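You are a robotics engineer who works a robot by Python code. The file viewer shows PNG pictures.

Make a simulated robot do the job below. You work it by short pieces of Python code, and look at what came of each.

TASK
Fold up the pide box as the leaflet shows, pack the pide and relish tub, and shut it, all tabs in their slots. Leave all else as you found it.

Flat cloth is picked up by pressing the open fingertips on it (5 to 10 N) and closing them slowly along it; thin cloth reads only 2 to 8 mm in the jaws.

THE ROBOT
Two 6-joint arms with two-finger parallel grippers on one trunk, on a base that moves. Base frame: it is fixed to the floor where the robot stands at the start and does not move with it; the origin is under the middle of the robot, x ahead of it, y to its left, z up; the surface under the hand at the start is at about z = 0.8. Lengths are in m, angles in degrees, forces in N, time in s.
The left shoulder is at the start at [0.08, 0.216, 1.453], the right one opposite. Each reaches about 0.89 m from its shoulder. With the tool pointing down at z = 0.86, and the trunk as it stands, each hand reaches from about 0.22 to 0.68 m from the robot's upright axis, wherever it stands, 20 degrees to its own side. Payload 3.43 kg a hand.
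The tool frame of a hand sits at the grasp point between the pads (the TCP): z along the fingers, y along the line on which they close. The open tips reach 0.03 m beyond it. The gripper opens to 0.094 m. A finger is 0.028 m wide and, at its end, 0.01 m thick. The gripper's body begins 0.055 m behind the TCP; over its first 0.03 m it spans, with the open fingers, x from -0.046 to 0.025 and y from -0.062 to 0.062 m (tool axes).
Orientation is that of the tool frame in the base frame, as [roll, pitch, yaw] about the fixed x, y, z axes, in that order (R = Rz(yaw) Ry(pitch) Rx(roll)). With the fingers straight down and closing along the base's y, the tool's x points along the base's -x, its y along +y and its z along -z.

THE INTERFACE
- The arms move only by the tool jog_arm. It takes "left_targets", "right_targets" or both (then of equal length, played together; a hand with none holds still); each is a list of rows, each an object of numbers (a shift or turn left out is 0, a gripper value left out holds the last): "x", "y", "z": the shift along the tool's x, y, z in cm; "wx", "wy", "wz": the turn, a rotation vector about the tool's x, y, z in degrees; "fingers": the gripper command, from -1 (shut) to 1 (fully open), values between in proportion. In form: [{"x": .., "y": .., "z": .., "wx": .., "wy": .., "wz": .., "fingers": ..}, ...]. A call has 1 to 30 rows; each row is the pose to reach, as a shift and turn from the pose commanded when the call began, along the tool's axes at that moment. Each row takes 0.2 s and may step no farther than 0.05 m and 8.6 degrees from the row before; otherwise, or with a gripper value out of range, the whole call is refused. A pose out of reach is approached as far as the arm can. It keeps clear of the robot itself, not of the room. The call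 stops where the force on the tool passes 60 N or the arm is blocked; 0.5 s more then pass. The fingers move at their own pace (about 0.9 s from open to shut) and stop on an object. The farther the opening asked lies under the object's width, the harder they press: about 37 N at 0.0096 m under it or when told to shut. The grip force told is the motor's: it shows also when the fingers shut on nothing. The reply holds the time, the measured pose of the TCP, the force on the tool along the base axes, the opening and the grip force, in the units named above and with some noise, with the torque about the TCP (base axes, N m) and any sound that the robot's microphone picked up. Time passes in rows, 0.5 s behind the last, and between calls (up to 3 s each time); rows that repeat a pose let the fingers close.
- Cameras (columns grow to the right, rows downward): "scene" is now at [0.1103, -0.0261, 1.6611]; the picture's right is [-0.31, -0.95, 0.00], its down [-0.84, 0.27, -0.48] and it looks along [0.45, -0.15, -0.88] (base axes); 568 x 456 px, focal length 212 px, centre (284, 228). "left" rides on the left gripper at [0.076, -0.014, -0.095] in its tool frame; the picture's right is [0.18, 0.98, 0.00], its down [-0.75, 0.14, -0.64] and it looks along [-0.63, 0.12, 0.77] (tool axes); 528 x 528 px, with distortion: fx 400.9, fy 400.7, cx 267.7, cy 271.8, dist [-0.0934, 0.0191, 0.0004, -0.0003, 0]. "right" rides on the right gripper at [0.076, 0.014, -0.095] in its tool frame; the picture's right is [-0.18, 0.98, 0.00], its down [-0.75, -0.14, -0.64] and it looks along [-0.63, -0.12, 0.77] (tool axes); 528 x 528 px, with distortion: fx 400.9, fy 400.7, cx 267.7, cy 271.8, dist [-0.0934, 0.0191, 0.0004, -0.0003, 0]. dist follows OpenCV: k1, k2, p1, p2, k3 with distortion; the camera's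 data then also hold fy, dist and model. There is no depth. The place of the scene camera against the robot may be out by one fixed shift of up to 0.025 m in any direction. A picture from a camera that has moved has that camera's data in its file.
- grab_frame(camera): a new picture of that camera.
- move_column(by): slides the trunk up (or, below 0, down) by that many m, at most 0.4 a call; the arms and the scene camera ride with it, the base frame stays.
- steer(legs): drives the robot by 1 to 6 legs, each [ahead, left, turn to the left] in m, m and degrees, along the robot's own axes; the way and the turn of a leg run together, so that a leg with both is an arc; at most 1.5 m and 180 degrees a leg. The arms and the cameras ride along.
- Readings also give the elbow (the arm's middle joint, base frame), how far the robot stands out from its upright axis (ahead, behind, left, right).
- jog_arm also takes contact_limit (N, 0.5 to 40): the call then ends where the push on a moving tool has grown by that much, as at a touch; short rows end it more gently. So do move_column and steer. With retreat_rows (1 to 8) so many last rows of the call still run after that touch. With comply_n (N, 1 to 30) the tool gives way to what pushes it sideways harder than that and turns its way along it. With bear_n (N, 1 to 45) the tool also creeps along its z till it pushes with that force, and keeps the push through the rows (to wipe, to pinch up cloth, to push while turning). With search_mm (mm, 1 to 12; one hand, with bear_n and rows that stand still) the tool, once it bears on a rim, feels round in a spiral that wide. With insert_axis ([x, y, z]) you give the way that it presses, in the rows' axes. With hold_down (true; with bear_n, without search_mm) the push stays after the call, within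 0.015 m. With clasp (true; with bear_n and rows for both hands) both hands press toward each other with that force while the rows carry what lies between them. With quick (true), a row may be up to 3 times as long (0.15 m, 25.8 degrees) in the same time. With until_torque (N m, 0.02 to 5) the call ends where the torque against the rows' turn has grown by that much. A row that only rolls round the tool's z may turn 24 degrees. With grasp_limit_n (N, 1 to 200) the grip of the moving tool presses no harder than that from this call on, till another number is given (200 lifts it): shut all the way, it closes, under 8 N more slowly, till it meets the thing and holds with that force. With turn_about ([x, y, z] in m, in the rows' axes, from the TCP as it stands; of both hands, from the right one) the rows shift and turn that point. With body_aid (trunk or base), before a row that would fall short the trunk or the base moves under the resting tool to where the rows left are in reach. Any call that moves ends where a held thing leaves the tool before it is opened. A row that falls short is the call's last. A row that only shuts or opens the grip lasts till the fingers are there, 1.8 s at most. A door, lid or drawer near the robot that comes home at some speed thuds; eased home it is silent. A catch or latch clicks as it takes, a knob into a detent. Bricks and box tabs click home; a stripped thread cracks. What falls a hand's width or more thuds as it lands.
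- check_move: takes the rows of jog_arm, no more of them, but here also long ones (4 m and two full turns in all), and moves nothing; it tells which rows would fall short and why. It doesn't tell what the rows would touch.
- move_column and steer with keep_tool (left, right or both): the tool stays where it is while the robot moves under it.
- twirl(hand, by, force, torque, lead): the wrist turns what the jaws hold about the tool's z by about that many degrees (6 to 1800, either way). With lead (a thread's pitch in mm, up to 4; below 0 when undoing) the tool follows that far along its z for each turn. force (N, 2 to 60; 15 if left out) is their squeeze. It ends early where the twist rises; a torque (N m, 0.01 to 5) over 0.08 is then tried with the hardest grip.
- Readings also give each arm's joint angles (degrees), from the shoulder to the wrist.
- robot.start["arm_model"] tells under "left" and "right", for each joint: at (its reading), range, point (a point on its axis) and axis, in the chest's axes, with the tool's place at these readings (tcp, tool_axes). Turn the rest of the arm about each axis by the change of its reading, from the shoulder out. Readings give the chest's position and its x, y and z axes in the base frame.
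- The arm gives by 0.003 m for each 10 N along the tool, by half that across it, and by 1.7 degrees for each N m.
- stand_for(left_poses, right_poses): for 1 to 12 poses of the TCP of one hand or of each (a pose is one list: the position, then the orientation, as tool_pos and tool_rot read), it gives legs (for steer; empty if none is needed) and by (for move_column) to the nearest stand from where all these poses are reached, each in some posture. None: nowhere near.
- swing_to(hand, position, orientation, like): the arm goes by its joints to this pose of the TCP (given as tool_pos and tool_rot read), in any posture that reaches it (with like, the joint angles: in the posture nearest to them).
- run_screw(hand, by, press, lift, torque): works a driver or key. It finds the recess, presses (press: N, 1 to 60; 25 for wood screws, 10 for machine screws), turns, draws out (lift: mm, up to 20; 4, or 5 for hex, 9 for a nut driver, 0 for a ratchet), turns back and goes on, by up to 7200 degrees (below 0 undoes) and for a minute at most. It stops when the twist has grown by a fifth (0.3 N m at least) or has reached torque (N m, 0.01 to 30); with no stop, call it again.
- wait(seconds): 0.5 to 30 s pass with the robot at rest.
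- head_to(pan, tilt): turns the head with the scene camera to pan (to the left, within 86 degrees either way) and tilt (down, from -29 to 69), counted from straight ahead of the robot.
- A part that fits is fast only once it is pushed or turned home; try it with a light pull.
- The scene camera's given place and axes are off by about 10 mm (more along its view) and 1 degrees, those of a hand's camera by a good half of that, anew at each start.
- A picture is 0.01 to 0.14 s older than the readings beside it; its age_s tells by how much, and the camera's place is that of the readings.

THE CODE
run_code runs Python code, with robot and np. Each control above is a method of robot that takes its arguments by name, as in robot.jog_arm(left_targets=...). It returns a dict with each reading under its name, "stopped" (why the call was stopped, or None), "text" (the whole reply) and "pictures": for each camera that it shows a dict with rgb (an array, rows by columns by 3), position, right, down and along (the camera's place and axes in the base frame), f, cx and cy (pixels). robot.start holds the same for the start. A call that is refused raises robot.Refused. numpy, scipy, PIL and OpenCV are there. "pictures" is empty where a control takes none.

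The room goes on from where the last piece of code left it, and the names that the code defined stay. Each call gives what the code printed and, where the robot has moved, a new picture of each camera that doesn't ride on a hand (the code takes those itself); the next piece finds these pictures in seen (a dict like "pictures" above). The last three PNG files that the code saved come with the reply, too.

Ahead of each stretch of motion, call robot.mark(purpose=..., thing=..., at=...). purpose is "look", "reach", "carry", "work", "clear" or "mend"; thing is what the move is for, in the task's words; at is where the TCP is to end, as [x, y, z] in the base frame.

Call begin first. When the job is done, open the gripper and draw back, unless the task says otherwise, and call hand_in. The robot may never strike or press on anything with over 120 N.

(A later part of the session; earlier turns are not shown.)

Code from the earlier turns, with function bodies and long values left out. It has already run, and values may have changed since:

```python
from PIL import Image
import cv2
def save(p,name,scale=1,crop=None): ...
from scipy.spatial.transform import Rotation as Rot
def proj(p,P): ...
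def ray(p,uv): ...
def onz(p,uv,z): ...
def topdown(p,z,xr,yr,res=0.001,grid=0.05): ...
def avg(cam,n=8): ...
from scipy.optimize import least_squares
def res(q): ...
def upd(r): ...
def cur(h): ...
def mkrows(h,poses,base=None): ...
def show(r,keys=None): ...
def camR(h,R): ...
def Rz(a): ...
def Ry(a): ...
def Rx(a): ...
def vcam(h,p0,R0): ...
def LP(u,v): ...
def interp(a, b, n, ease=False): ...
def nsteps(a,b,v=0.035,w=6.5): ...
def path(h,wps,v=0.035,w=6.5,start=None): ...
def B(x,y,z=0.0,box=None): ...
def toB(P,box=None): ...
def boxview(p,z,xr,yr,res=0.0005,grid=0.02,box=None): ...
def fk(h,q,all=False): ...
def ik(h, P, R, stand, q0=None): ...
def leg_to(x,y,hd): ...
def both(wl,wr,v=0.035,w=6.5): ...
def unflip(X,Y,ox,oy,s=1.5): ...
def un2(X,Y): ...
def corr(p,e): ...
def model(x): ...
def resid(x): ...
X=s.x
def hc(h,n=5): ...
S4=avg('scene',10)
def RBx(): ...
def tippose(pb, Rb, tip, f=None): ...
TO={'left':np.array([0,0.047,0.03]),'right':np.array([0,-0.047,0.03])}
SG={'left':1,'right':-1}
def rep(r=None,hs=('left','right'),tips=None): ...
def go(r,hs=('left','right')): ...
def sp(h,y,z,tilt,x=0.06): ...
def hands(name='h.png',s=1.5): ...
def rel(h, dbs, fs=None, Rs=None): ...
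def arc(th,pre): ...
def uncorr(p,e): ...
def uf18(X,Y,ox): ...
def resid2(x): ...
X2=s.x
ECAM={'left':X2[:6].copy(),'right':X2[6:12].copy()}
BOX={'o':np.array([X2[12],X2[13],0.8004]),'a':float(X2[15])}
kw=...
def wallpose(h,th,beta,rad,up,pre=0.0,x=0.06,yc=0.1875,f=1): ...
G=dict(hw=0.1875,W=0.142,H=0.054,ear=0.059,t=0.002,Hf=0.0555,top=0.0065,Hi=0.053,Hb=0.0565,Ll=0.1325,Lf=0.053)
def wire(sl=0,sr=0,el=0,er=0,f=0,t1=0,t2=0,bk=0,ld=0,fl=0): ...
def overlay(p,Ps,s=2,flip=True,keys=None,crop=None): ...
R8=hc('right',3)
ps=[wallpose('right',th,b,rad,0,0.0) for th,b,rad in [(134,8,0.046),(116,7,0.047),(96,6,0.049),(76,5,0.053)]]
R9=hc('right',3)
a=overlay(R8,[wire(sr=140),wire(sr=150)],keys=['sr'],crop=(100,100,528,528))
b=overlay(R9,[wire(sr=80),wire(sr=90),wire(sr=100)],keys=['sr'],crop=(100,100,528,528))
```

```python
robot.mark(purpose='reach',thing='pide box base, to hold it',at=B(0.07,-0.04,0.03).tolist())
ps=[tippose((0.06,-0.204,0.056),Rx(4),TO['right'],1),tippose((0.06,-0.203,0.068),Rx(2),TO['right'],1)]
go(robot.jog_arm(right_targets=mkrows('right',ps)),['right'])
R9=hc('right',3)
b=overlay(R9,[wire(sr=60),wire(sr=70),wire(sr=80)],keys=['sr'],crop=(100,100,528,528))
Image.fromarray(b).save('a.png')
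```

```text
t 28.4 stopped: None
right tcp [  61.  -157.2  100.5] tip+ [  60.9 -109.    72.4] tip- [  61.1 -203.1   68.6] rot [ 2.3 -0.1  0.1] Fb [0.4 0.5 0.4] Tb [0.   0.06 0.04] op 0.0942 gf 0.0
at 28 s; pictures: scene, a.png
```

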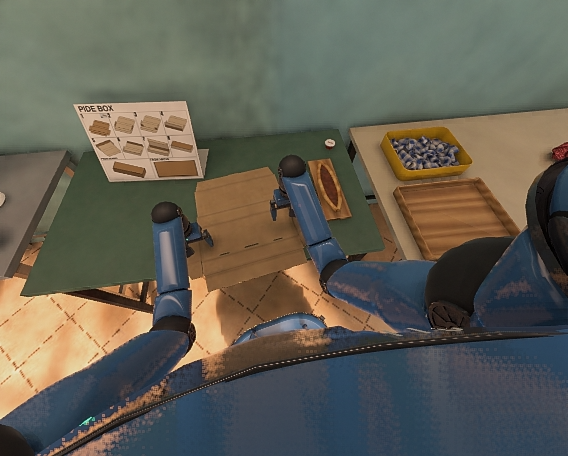

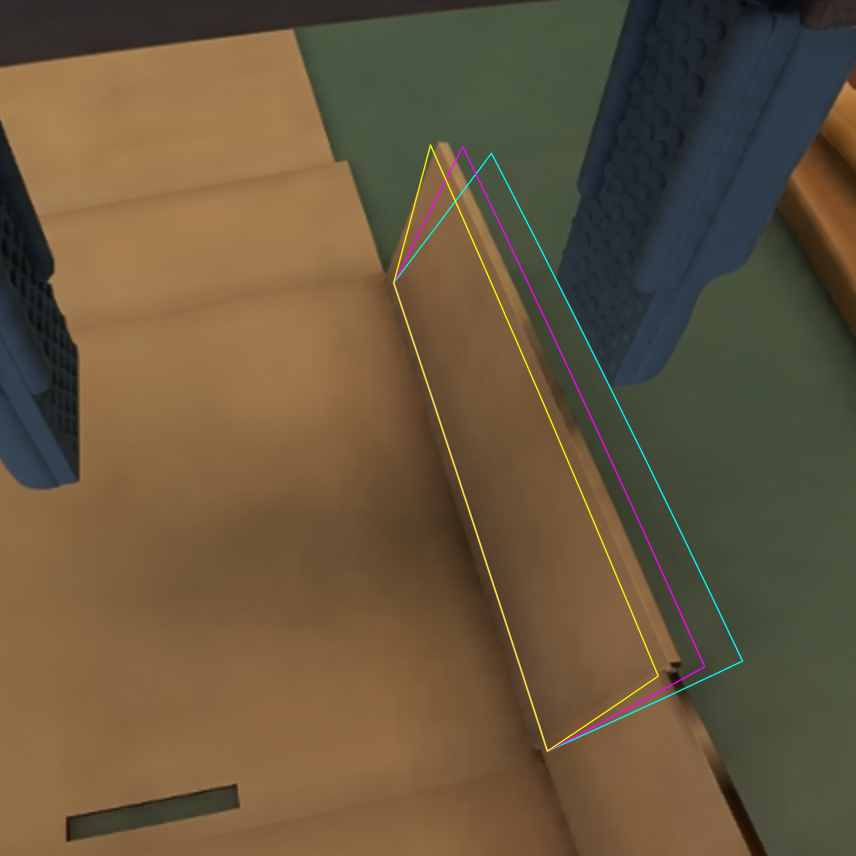

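```python
CMD={'right':cur('right'),'left':None}
q=sp('left',0.2425,-0.003,0.6);CMD['left']=(q[0]+RBx().apply([0.0018,0.001,0.0015]),q[1])
def jog(left=None,right=None,learn=0.5,quiet=False,**kw):
    P={'left':left,'right':right};a={}
    for h in P:
        if P[h] is not None: a[h+'_targets']=mkrows(h,P[h],base=CMD[h])
    r=robot.jog_arm(**a,**kw)
    hs=[h for h in P if P[h] is not None]
    if quiet: upd(r)
    else: go(r)
    for h in hs:
        m=cur(h);F=np.array(r[h+'_wrist_force'])
        if r['stopped'] or 'bear_n' in kw or 'comply_n' in kw:
            z=m[1].apply([0,0,1]);Fz=(F@z)*z
            CMD[h]=(m[0]-(Fz*0.0003+(F-Fz)*0.00015)*(np.linalg.norm(F)>2),m[1])
        else:
            c=P[h][-1][:2]
            if np.linalg.norm(F)<1.3 and learn:
                c=(c[0]+learn*(m[0]-c[0]),Rot.from_rotvec(learn*(m[1]*c[1].inv()).as_rotvec())*c[1])
            CMD[h]=c
    return r
def pth(h,wps,v=0.035,w=6.5): return path(h,wps,v,w,start=CMD[h])
TC=np.array([0,0,0.03]);I=Rot.identity()
ps=pth('right',[tippose((0.066,-0.115,0.07),I,TC,1),tippose((0.07,-0.075,0.045),I,TC,1),tippose((0.07,-0.06,0.02),I,TC,1),tippose((0.07,-0.06,0.006),I,TC,1)],v=0.028)
jog(right=ps)
robot.mark(purpose='work',thing='pide box base, held down',at=B(0.07,-0.06,0.032).tolist())
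jog(right=[CMD['right']]*4,bear_n=20,hold_down=True)
L7=hc('left',5)
Image.fromarray(boxview(L7,0.002,(-0.01,0.16),(0.08,0.26),res=0.00025,grid=0.01)).save('a.png')
```

```text
t 30.2 stopped: None
left tcp [ 61.9 197.2  31.8] tip+ [ 62.2 243.5   1.1] tip- [ 61.8 149.9   2.5] rot [-0.9 -0.2 -0.2] Fb [0.5 2.4 6.3] Tb [-0.26  0.05 -0.04] op 0.0936 gf 0.0
right tcp [ 70.9 -59.9  32.8] tip+ [ 70.9 -12.9   2.6] tip- [  70.7 -107.1    3. ] rot [-0.2  0.1 -0.1] Fb [1.  0.  1.7] Tb [ 0.07 -0.05 -0.05] op 0.0942 gf 0.0
t 31.2 stopped: None
left tcp [ 61.4 197.2  32. ] tip+ [ 61.8 243.5   1.2] tip- [ 61.6 149.8   2.8] rot [-1.  -0.5 -0.1] Fb [2.6 1.6 4.6] Tb [-0.19  0.02  0.09] op 0.0937 gf 0.2
right tcp [ 70.5 -59.8  32.5] tip+ [ 70.8 -13.    2.5] tip- [  70.4 -106.7    2.5] rot [ 0.  -0.1 -0.2] Fb [-2.  -0.2 19.5] Tb [ 0.07  0.13 -0.02] op 0.0937 gf 0.0
at 31 s; pictures: scene, a.png
```

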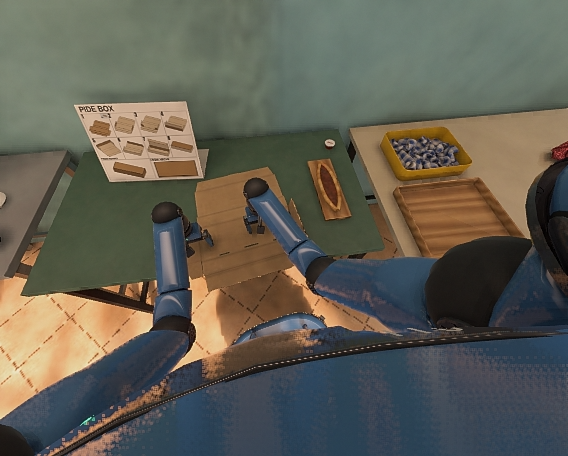

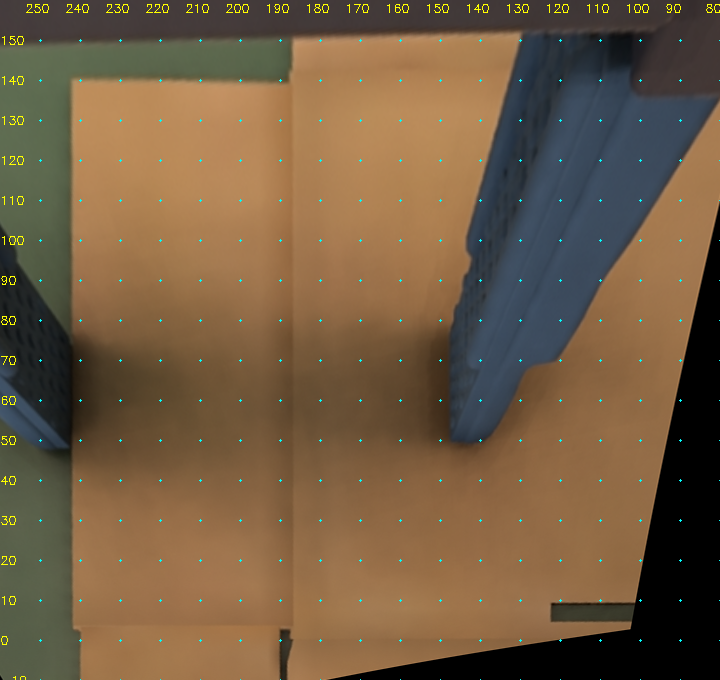

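```python
robot.mark(purpose='work',thing='pide box left side wall',at=wallpose('left',50,2,0.054,0)[0].tolist())
jog(left=[sp('left',0.243,-0.0003,2.0,x=0.0618),sp('left',0.2405,-0.0003,2.0,x=0.0618)])
```

```text
t 31.8 stopped: None
left tcp [ 60.  197.7  32.7] tip+ [ 60.1 243.8   1.3] tip- [ 60.3 149.9   4.1] rot [-1.7 -0.3  0.1] Fb [ 0.6  4.8 -0.9] Tb [ 0.12 -0.06 -0.02] op 0.094 gf 0.6
right tcp [ 70.5 -59.8  32.5] tip+ [ 70.8 -13.    2.5] tip- [  70.4 -106.7    2.5] rot [ 0.  -0.1 -0.2] Fb [-3.2 -2.8 19.7] Tb [0.05 0.12 0.01] op 0.0937 gf 0.1
at 32 s; pictures: scene
```

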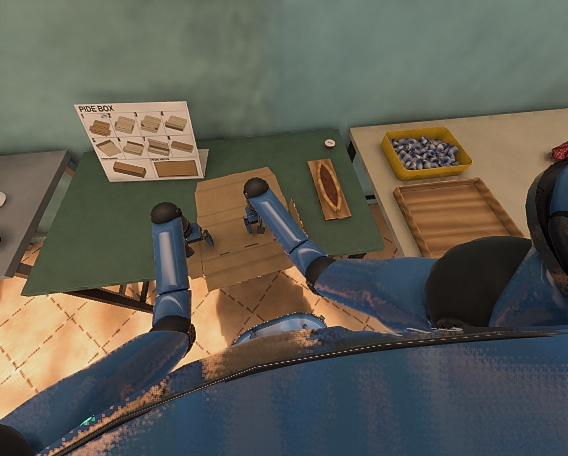

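```python
def edgepose(th,r,beta=2.0,x=0.0618,yc=0.1893,zc=0.001):
    t=np.radians(th);return tippose((x,yc+r*np.cos(t),zc+r*np.sin(t)),Rx(-beta),TO['left'],1)
jog(left=[sp('left',0.2405,-0.003,2.0,x=0.0618),sp('left',0.238,-0.0025,2.0,x=0.0618)]+[edgepose(th,0.0487) for th in [3,9,16,24,32,40]])
L8=hc('left',3)
Image.fromarray(overlay(L8,[wire(sl=30),wire(sl=40)],keys=['sl'],crop=(0,100,428,528))).save('a.png')
```

```text
t 33.8 stopped: None
left tcp [ 59.8 184.9  65.5] tip+ [ 59.9 231.3  34.6] tip- [ 60.2 137.3  36.4] rot [-1.1 -0.4  0.2] Fb [1.3 8.6 3.1] Tb [ 0.35 -0.05 -0.06] op 0.094 gf 0.1
right tcp [ 70.6 -60.1  32.5] tip+ [ 70.7 -13.2   2.5] tip- [  70.5 -106.9    2.5] rot [ 0.  -0.1 -0.1] Fb [-2.6 -3.4 19.2] Tb [0.07 0.13 0.05] op 0.0937 gf 0.1
at 34 s; pictures: scene, a.png
```

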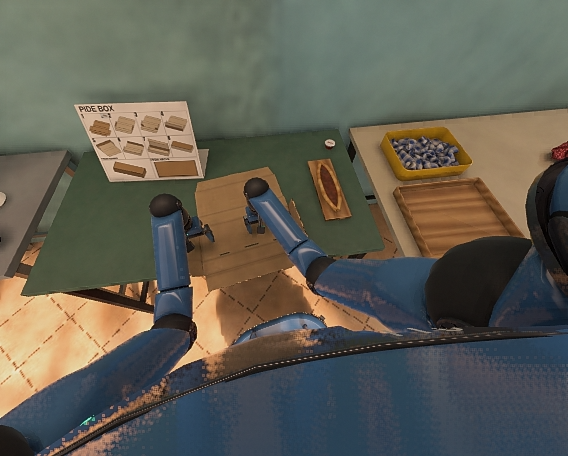

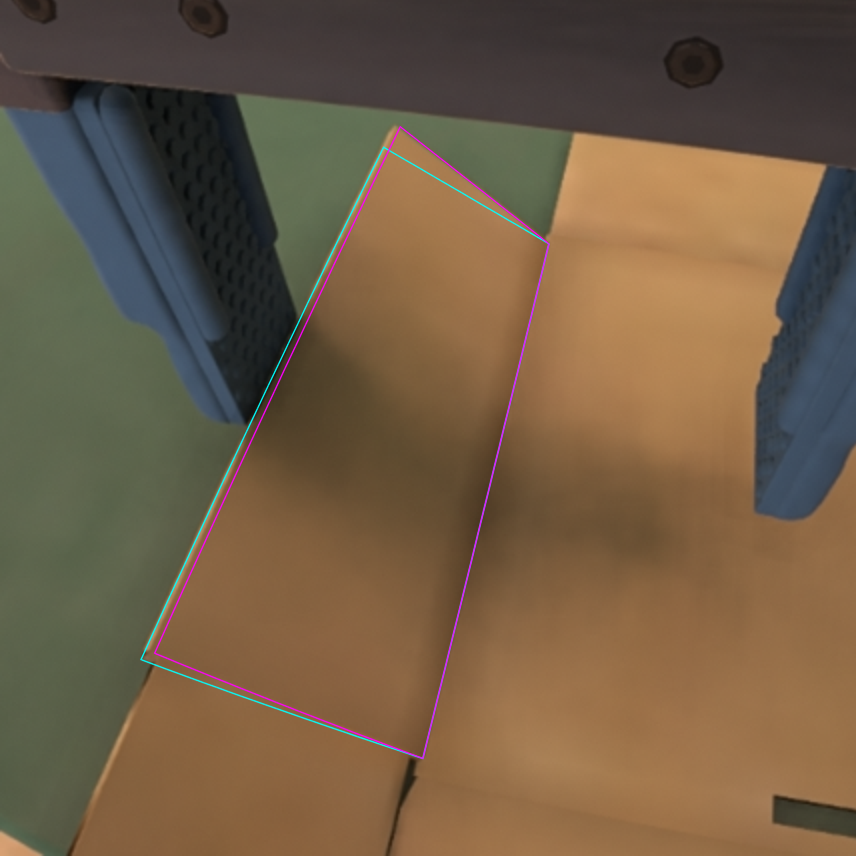

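```python
jog(left=[edgepose(th,0.0487,b) for th,b in [(48,5),(56,9),(64,13),(71,16),(77,18)]])
L8=hc('left',3)
Image.fromarray(overlay(L8,[wire(sl=70),wire(sl=80)],keys=['sl'],crop=(0,100,428,528))).save('a.png')
```

```text
t 35.0 stopped: None
left tcp [ 59.7 164.6  91.5] tip+ [ 59.8 200.4  48.8] tip- [ 59.7 110.7  76.9] rot [-17.4  -0.1   0. ] Fb [ 1.   3.3 -0.4] Tb [ 0.1  -0.03 -0.03] op 0.094 gf 0.0
right tcp [ 70.7 -60.1  32.5] tip+ [ 70.8 -13.3   2.5] tip- [  70.6 -107.     2.5] rot [ 0.  -0.1 -0.1] Fb [-3.8 -1.8 20.2] Tb [0.04 0.1  0.01] op 0.0937 gf 0.1
at 35 s; pictures: scene, a.png
```

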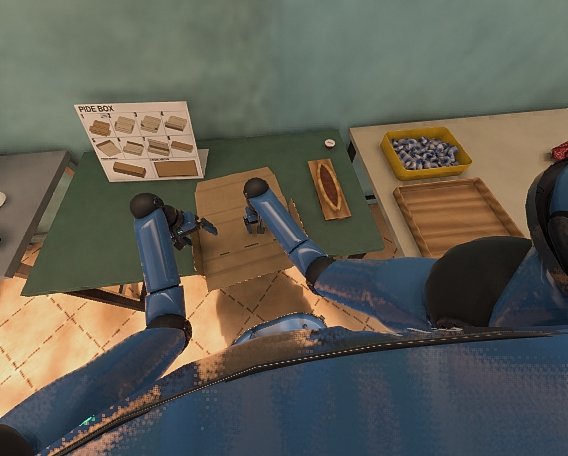

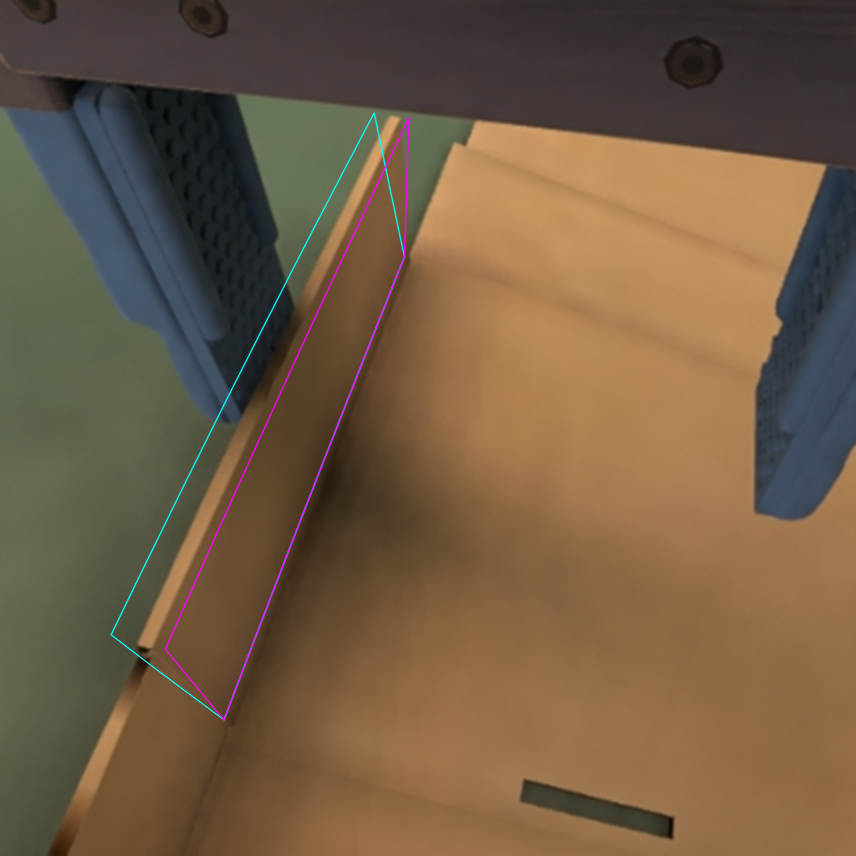

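```python
robot.mark(purpose='work',thing='pide box left side wall',at=wallpose('left',147,8,0.045,0)[0].tolist())
YL=0.1888
ps=[wallpose('left',th,b,rad,0,0.0,yc=YL) for th,b,rad in [(90,16,0.048),(103,14,0.047),(116,12,0.046),(128,10,0.045),(139,8,0.045),(148,8,0.045),(148,8,0.045),(148,8,0.045),(134,8,0.046),(116,7,0.047),(96,6,0.049),(78,5,0.053)]]
jog(left=ps)
TI={'left':np.array([0,-0.047,0.03]),'right':np.array([0,0.047,0.03])}
def inn(h,x,y,z): return tippose((x,SG[h]*y,z),I,TI[h],1)
robot.mark(purpose='reach',thing='pide box left ear',at=inn('left',-0.047,0.226,0.014)[0].tolist())
ps=pth('left',[tippose((0.055,0.208,0.068),Rx(-2),TO['left'],1),inn('left',0.02,0.165,0.074)],v=0.035)
jog(left=ps)
L9=hc('left',3)
Image.fromarray(overlay(L9,[wire(sl=70),wire(sl=80)],keys=['sl','el','base'],crop=(0,100,528,528))).save('a.png')
```

```text
t 38.4 stopped: None
left tcp [ 59.8 156.1  87.1] tip+ [ 59.9 200.3  53.1] tip- [ 60.  106.7  61.3] rot [-5.  -0.2  0.1] Fb [-1.4  0.6  1. ] Tb [-0.03  0.03  0.02] op 0.094 gf 0.1
right tcp [ 70.7 -60.1  32.5] tip+ [ 70.7 -13.3   2.5] tip- [  70.6 -107.     2.5] rot [ 0.   0.  -0.1] Fb [-3.7 -2.4 19.5] Tb [0.03 0.16 0.  ] op 0.0937 gf 0.0
t 39.5 stopped: None
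left tcp [ 20.1 209.7 103.2] tip+ [ 20.3 256.6  73. ] tip- [ 20.3 162.6  73.4] rot [-0.2 -0.4  0. ] Fb [ 0.3  0.8 -0.5] Tb [-0.01 -0.01 -0.04] op 0.094 gf 0.0
right tcp [ 70.7 -60.1  32.5] tip+ [ 70.7 -13.3   2.5] tip- [  70.6 -107.     2.5] rot [ 0.   0.  -0.1] Fb [-3.8 -1.3 20.1] Tb [0.01 0.15 0.02] op 0.0937 gf 0.1
at 40 s; pictures: scene, a.png
```

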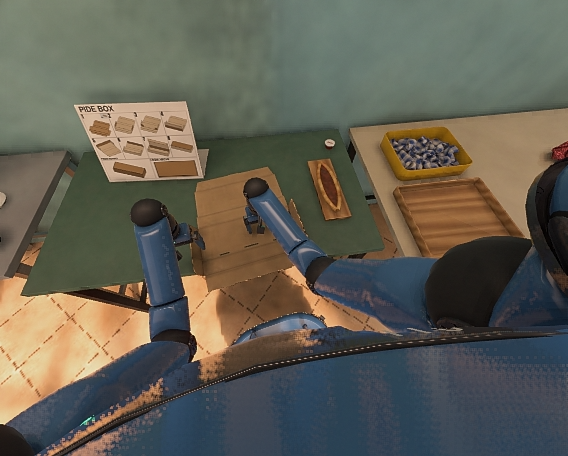

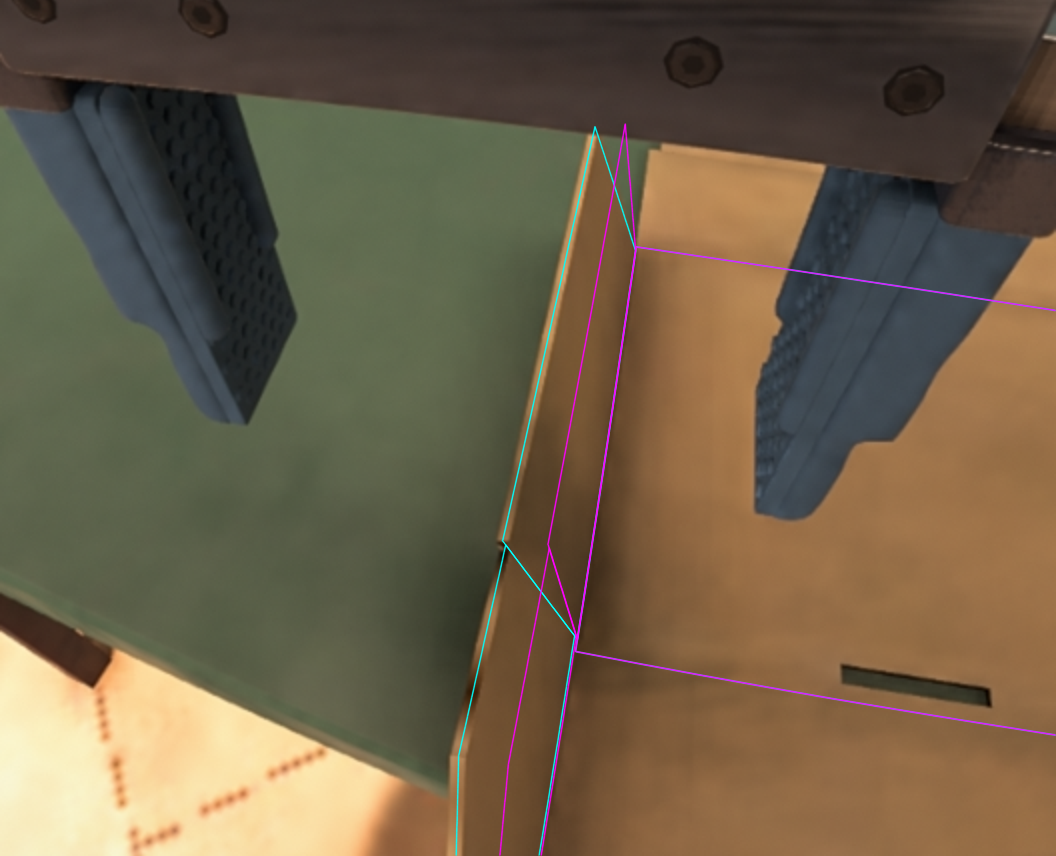

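```python
def earpose(h,e,d,z=0.014,hy=0.190,tb=0.014):
    t=np.radians(e);c=np.array([0.003-d*np.cos(t)-0.001*np.sin(t),hy-d*np.sin(t)+0.001*np.cos(t)])
    return inn(h,c[0]-0.014,c[1]+(tb if e<90.5 else 0),z)
def earseq(h,y0):
    pre=[inn(h,-0.025,y0-0.012,0.068),inn(h,-0.042,y0,0.045),inn(h,-0.046,y0-0.006,0.018)]
    sw=[earpose(h,e,d) for e,d in [(0,0.035),(20,0.037),(40,0.041),(60,0.046),(78,0.050),(95,0.039),(112,0.040),(126,0.041),(137,0.042),(144,0.042),(144,0.042)]]
    return pre,sw
pre,sw=earseq('left',0.235)
for q in sw: print((toB(q[0]+q[1].apply(TI['left']))*1000).round())
robot.mark(purpose='work',thing='pide box left ear',at=sw[-1][0].tolist())
jog(left=pth('left',pre,v=0.04)+sw)
L10=hc('left',3)
Image.fromarray(overlay(L10,[wire(sl=75,el=135),wire(sl=85,el=135)],keys=['sl','el'],crop=(0,100,528,528))).save('a.png')
```

```text
[-46. 205.  14.]
[-46. 192.  14.]
[-43. 178.  14.]
[-35. 165.  14.]
[-22. 155.  14.]
[ -9. 151.  14.]
[  3. 153.  14.]
[ 12. 156.  14.]
[ 19. 161.  14.]
[ 22. 165.  14.]
[ 22. 165.  14.]
t 40.3 stopped: None
left tcp [-16.8 264.   94.7] tip+ [-16.6 311.   64.8] tip- [-16.3 217.   64.6] rot [ 0.1 -0.7  0.2] Fb [-0.7 -0.1  0.3] Tb [-0.    0.02 -0.03] op 0.094 gf 0.1
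right tcp [ 70.7 -60.1  32.5] tip+ [ 70.8 -13.3   2.5] tip- [  70.6 -107.     2.5] rot [ 0.  -0.1 -0.1] Fb [-3.2 -2.1 19.8] Tb [-0.03  0.14  0.  ] op 0.0937 gf 0.1
  > left hand out of reach, approached as far as the arm can: row 2 (row 2: joint 5 at its end (1 is at the shoulder); short by 0.013 m and 0.0 degrees)
at 40 s; pictures: scene, a.png
```

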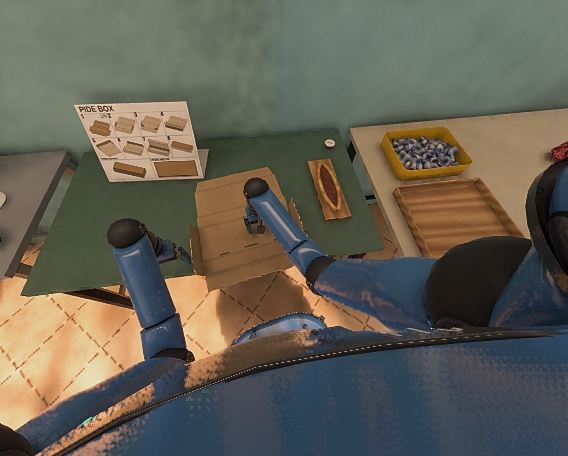

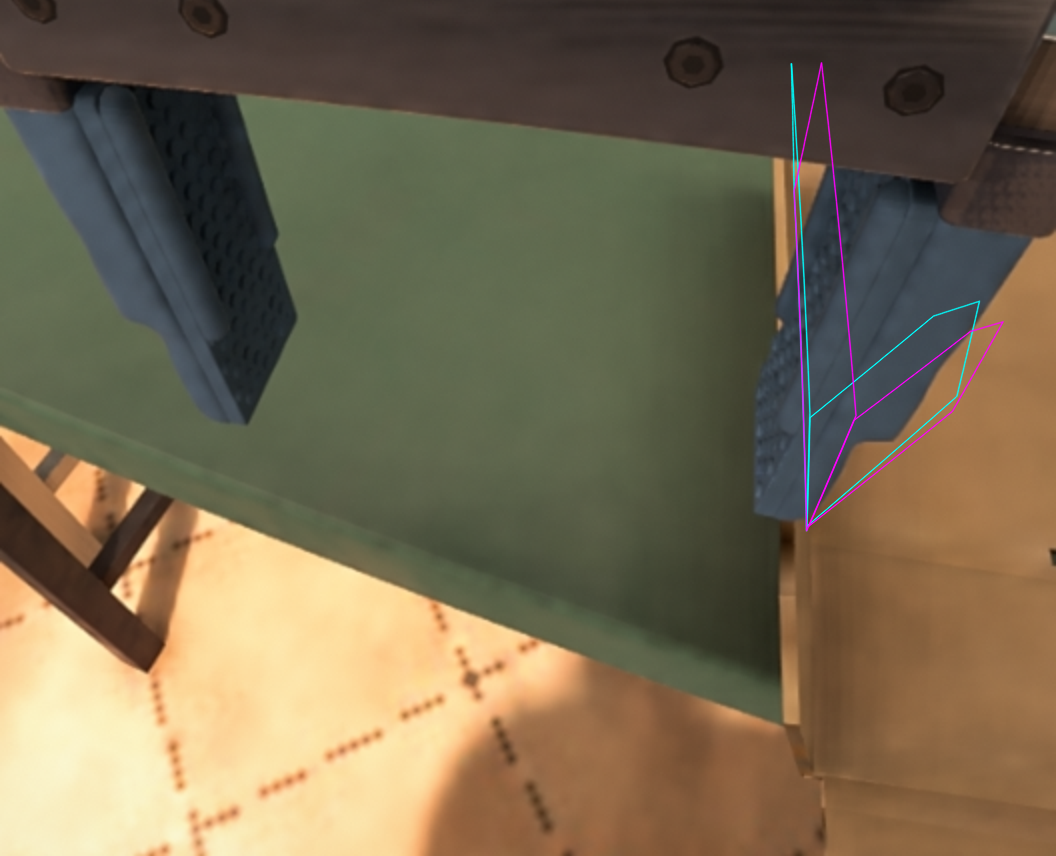

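```python
CMD['left']=cur('left')
_jog=jog
def chk(left=None,right=None):
    P={'left':left,'right':right};a={h+'_targets':mkrows(h,P[h],base=CMD[h]) for h in P if P[h] is not None}
    return robot.check_move(**a)['text']
def jog(left=None,right=None,force=False,**kw):
    t=chk(left,right)
    if 'every row is in reach' not in t and not force: raise RuntimeError(t)
    r=_jog(left,right,**kw)
    if 'out of reach' in r['text']:
        for h in ['left','right']:
            if (left if h=='left' else right) is not None: CMD[h]=cur(h)
    return r
def inn(h,x,y,z,p=0): return tippose((x,SG[h]*y,z),Ry(-p),TI[h],1)
pre=[inn('left',-0.028,0.230,0.06,4),inn('left',-0.042,0.235,0.04,4),inn('left',-0.046,0.229,0.018,2)]
jog(left=pth('left',pre,v=0.04)+sw)
L10=hc('left',3)
Image.fromarray(overlay(L10,[wire(sl=75,el=135),wire(sl=85,el=135)],keys=['sl','el'],crop=(0,100,528,528))).save('a.png')
```

```text
t 43.1 stopped: None
left tcp [ 21.6 209.2  43.3] tip+ [ 21.9 256.2  13.4] tip- [ 21.1 162.3  13.2] rot [ 0.1  0.2 -0.5] Fb [-2.   0.6 -0.5] Tb [-0.02 -0.   -0.14] op 0.0939 gf 0.0
right tcp [ 73.8 -61.8  32.8] tip+ [ 74.8 -15.    2.7] tip- [  73.4 -108.8    2.9] rot [-0.1 -0.5 -0.9] Fb [ 5.1 -5.8 20.5] Tb [ 0.11  0.06 -0.27] op 0.0938 gf 0.1
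at 43 s; pictures: scene, a.png
```

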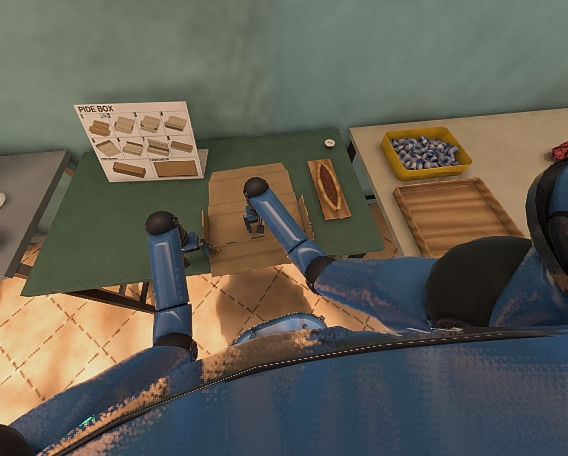

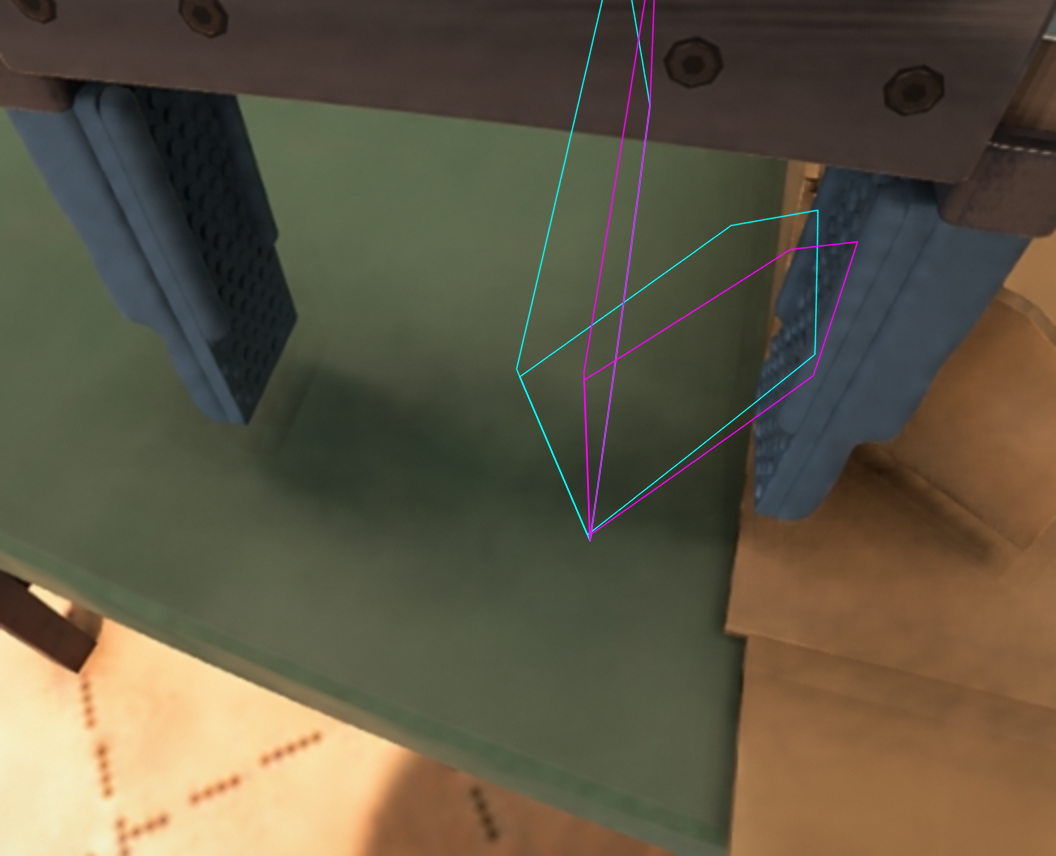

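```python
S5=avg('scene',12)
save(S5,'a.png',7,(150,150,340,290))
L10,R10=hands('b.png',1.8)
Image.fromarray(boxview(S5,0.002,(-0.2,0.5),(-0.4,0.35),res=0.0006,grid=0.05)).save('c.png')
```

```text
at 43 s; pictures: a.png, b.png, c.png
```

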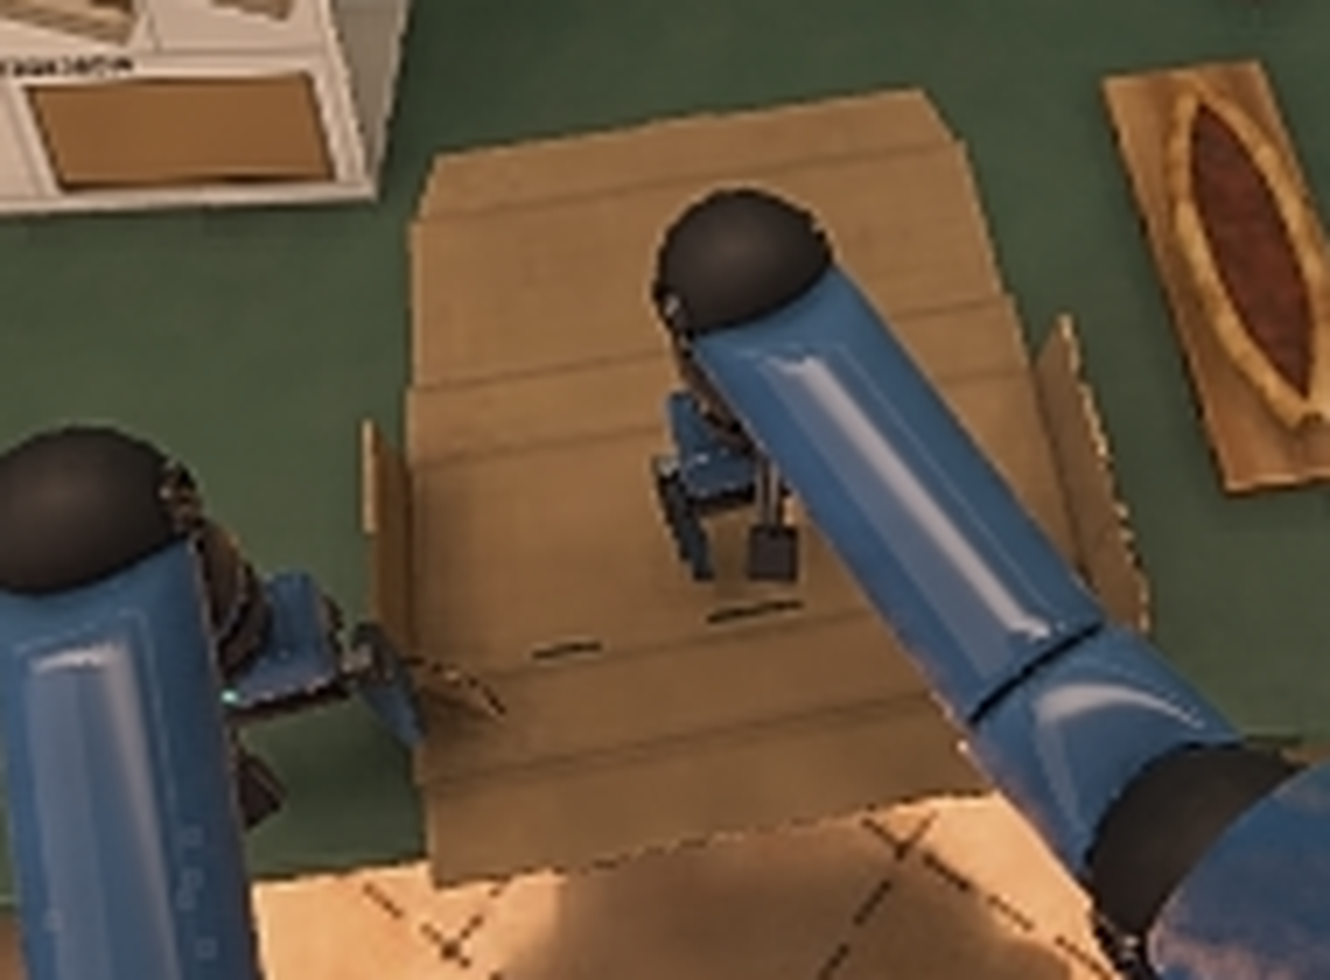

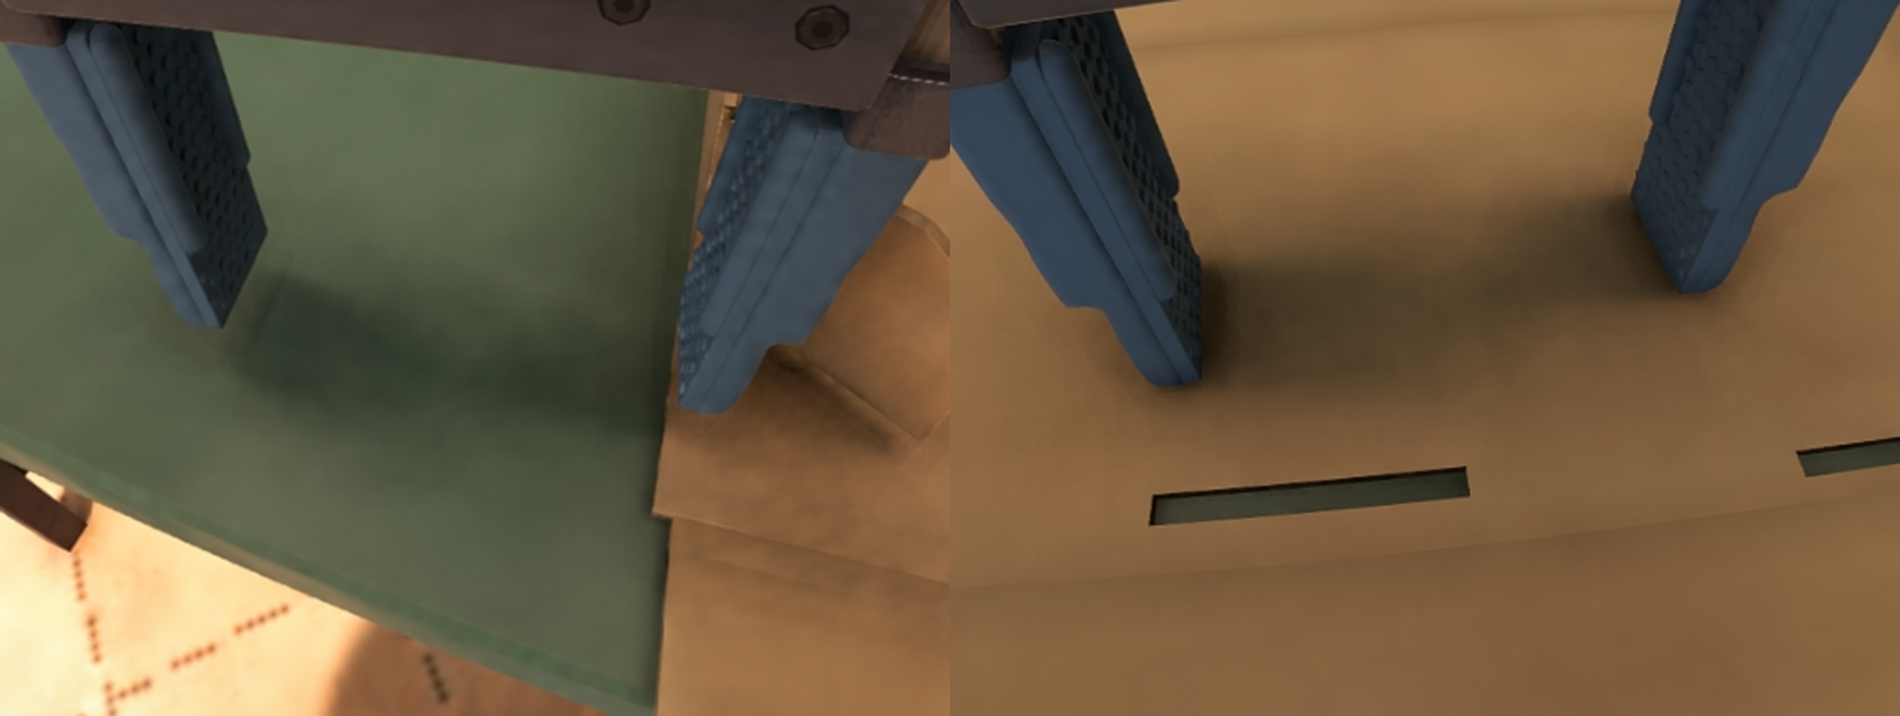

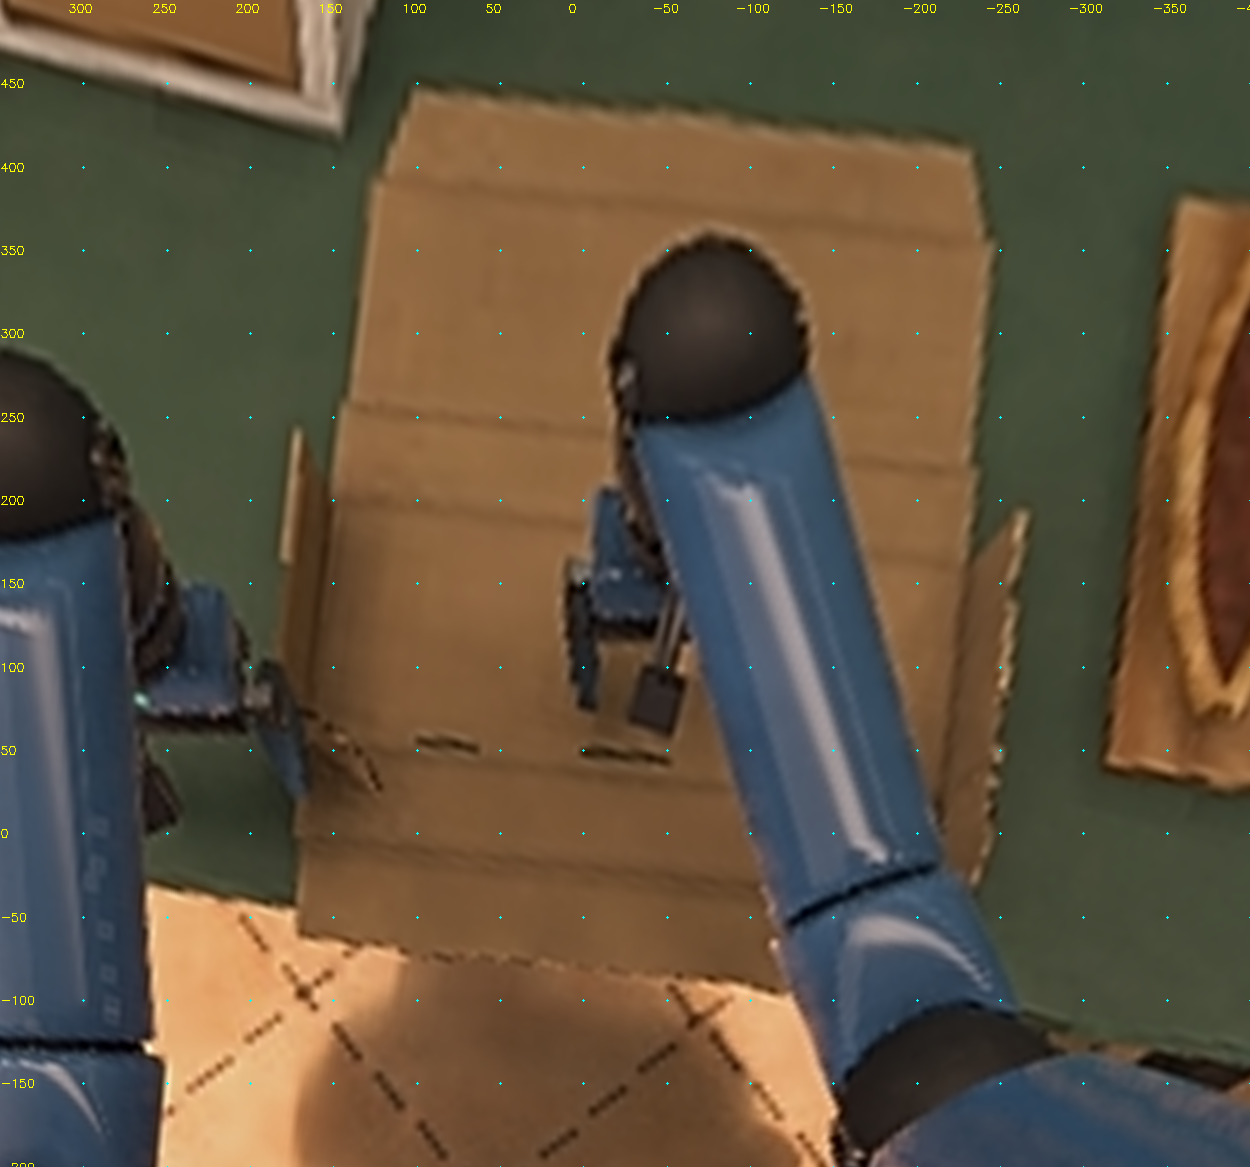

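```python
OB1={'o':X[12:15].copy(),'a':float(X[15])};OB2={'o':np.array([X2[12],X2[13],0.8004]),'a':float(X2[15])}
cs=[((320,276),(0.3841,0.1648)),((799,275),(0.3841,-0.1648)),((201,640),(0.1398,0.2415)),((912,637),(0.1398,-0.2415)),((294,1013),(-0.115,0.181)),((829,1014),(-0.115,-0.181)),((560,827),(0.0105,0)),((408,833),(0.0065,0.104)),((713,832),(0.0065,-0.104))]
uvs=np.array([proj(S4,B(0.6-r*0.0007,0.4-c*0.0007,0,OB1))[0] for (c,r),_ in cs]);Pw=np.array([B(x,y,0.002,OB2) for _,(x,y) in cs])
s=least_squares(lambda e:np.r_[((proj(corr(S4,e),Pw)-uvs)/0.3).ravel(),e[:3]/0.015,e[3:]/np.radians(1)],np.zeros(6),x_scale='jac')
ECAM['scene']=s.x;print(s.x[:3],np.degrees(s.x[3:]),s.fun.round(1))
def fitbox(obs,box0):
    def f(x):
        bx={'o':np.array([x[0],x[1],box0['o'][2]]),'a':x[2]}
        return np.concatenate([(proj(p,B(*P,bx))[0]-uv)/sg for p,uv,P,sg in obs])
    s=least_squares(f,[box0['o'][0],box0['o'][1],box0['a']],x_scale=[1e-3,1e-3,0.3]);print(s.x,s.fun.round(1))
    return {'o':np.array([s.x[0],s.x[1],box0['o'][2]]),'a':float(s.x[2])}
S5c=corr(S5,ECAM['scene'])
def s7(X_,Y_,x0=150,y0=150,s=7): return [x0+(X_+.5)/s-.5,y0+(Y_+.5)/s-.5]
ob=[(R10,uf18(1149,525,950.4),(0.008,0.027,0.002),1),(R10,uf18(1470,496,950.4),(0.008,-0.027,0.002),1),(R10,uf18(1806,477,950.4),(0.0043,-0.0855,0.002),1),
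    (L10,uf18(653,513,0),(-0.056,0.1885,0.002),1.5),
    (S5c,s7(436,157),(0.3841,0.1648,0.002),0.5),(S5c,s7(922,89),(0.3841,-0.1648,0.002),0.5),(S5c,s7(437,886),(-0.115,0.181,0.002),0.5)]
BOXold=dict(BOX);BOX=fitbox(ob,BOX)
rep()
Image.fromarray(boxview(S5c,0.002,(-0.2,0.5),(-0.4,0.35),res=0.0006,grid=0.05)).save('c.png')
Image.fromarray(np.hstack([overlay(L10,[wire(sl=75,el=60),wire(sl=85,el=70)],keys=['sl','el','f','base'],crop=(0,100,528,528)),overlay(R10,[wire()],crop=(0,100,528,528))])).save('a.png')
```

```text
[0.0028 0.0066 0.0182] [-0.0196  0.2097 -0.0447] [-2.4  0.9  1.1  0.4  1.3 -1.5  1.4 -0.5  0.2  0.1 -1.5 -0.9  0.2  0.3 -0.5  0.7  0.4  0.6  0.2  0.4  1.2 -0.   0.2 -0. ]
[ 0.5297 -0.2389 16.032 ] [ 0.6 -0.6  0.  -0.1 -0.9  0.9 -0.   0.8 -0.4 -0.1  0.2 -0.3 -0.8  1.5]
left tcp [-30.  238.9  43.3] tip+ [-34.6 285.7  13.4] tip- [-25.6 192.2  13.2] rot [0.1 0.2 5.5] Fb [-2.1  0.4 -0.5] Tb [-0.02 -0.   -0.14] op 0.0939 gf 0.0
right tcp [ 50.1 -25.2  32.8] tip+ [46.2 21.5  2.7] tip- [ 54.5 -71.9   2.9] rot [-0.1 -0.5  5.1] Fb [ 5.7 -5.3 20.5] Tb [ 0.1   0.07 -0.27] op 0.0938 gf 0.1
at 43 s; pictures: c.png
```

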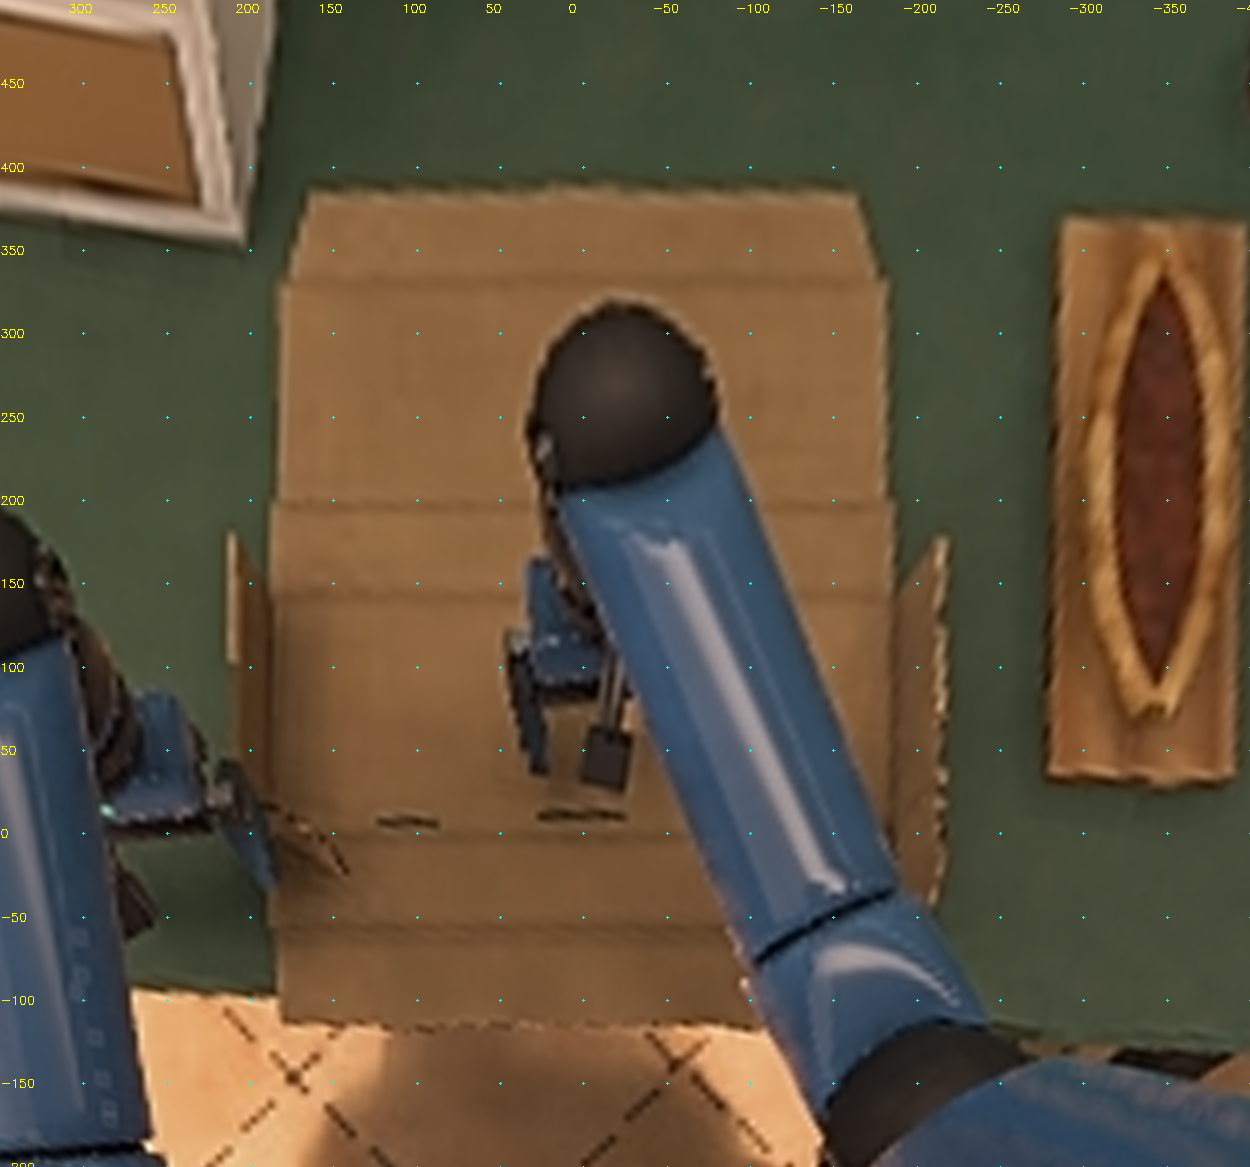

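```python
def lead(h,x,y,z,p=0,f=1): return tippose((x/1000,SG[h]*y/1000,z/1000),Ry(-p),TI[h]+np.array([-0.014,0,0]),f)
CMD['left']=cur('left')
seq=[(-20,182,14,6),(-28,169,15,12),(-25,163,15,17),(-14,155,15,16),(-3,151,13,10)]
robot.mark(purpose='mend',thing='pide box left ear',at=lead('left',36,169,10)[0].tolist())
jog(left=pth('left',[lead('left',*q) for q in seq],v=0.02,w=8),contact_limit=7)
L10=hc('left',3)
Image.fromarray(overlay(L10,[wire(sl=70,el=85),wire(sl=80,el=85)],keys=['sl','el'],crop=(0,100,528,528))).save('a.png')
```

```text
t 46.7 stopped: None
left tcp [-26.4 196.   41. ] tip+ [-21.2 243.   11.5] tip- [-20.9 149.   11.5] rot [ -0.  -10.3   0.2] Fb [-0.4  0.4  0.7] Tb [-0.03  0.03 -0.01] op 0.094 gf 0.2
right tcp [ 49.9 -25.   32.8] tip+ [46.  21.7  2.8] tip- [ 54.4 -71.7   2.8] rot [-0.  -0.5  5.2] Fb [ 5.  -5.9 20.1] Tb [ 0.09  0.08 -0.27] op 0.0938 gf 0.1
at 47 s; pictures: scene, a.png
```

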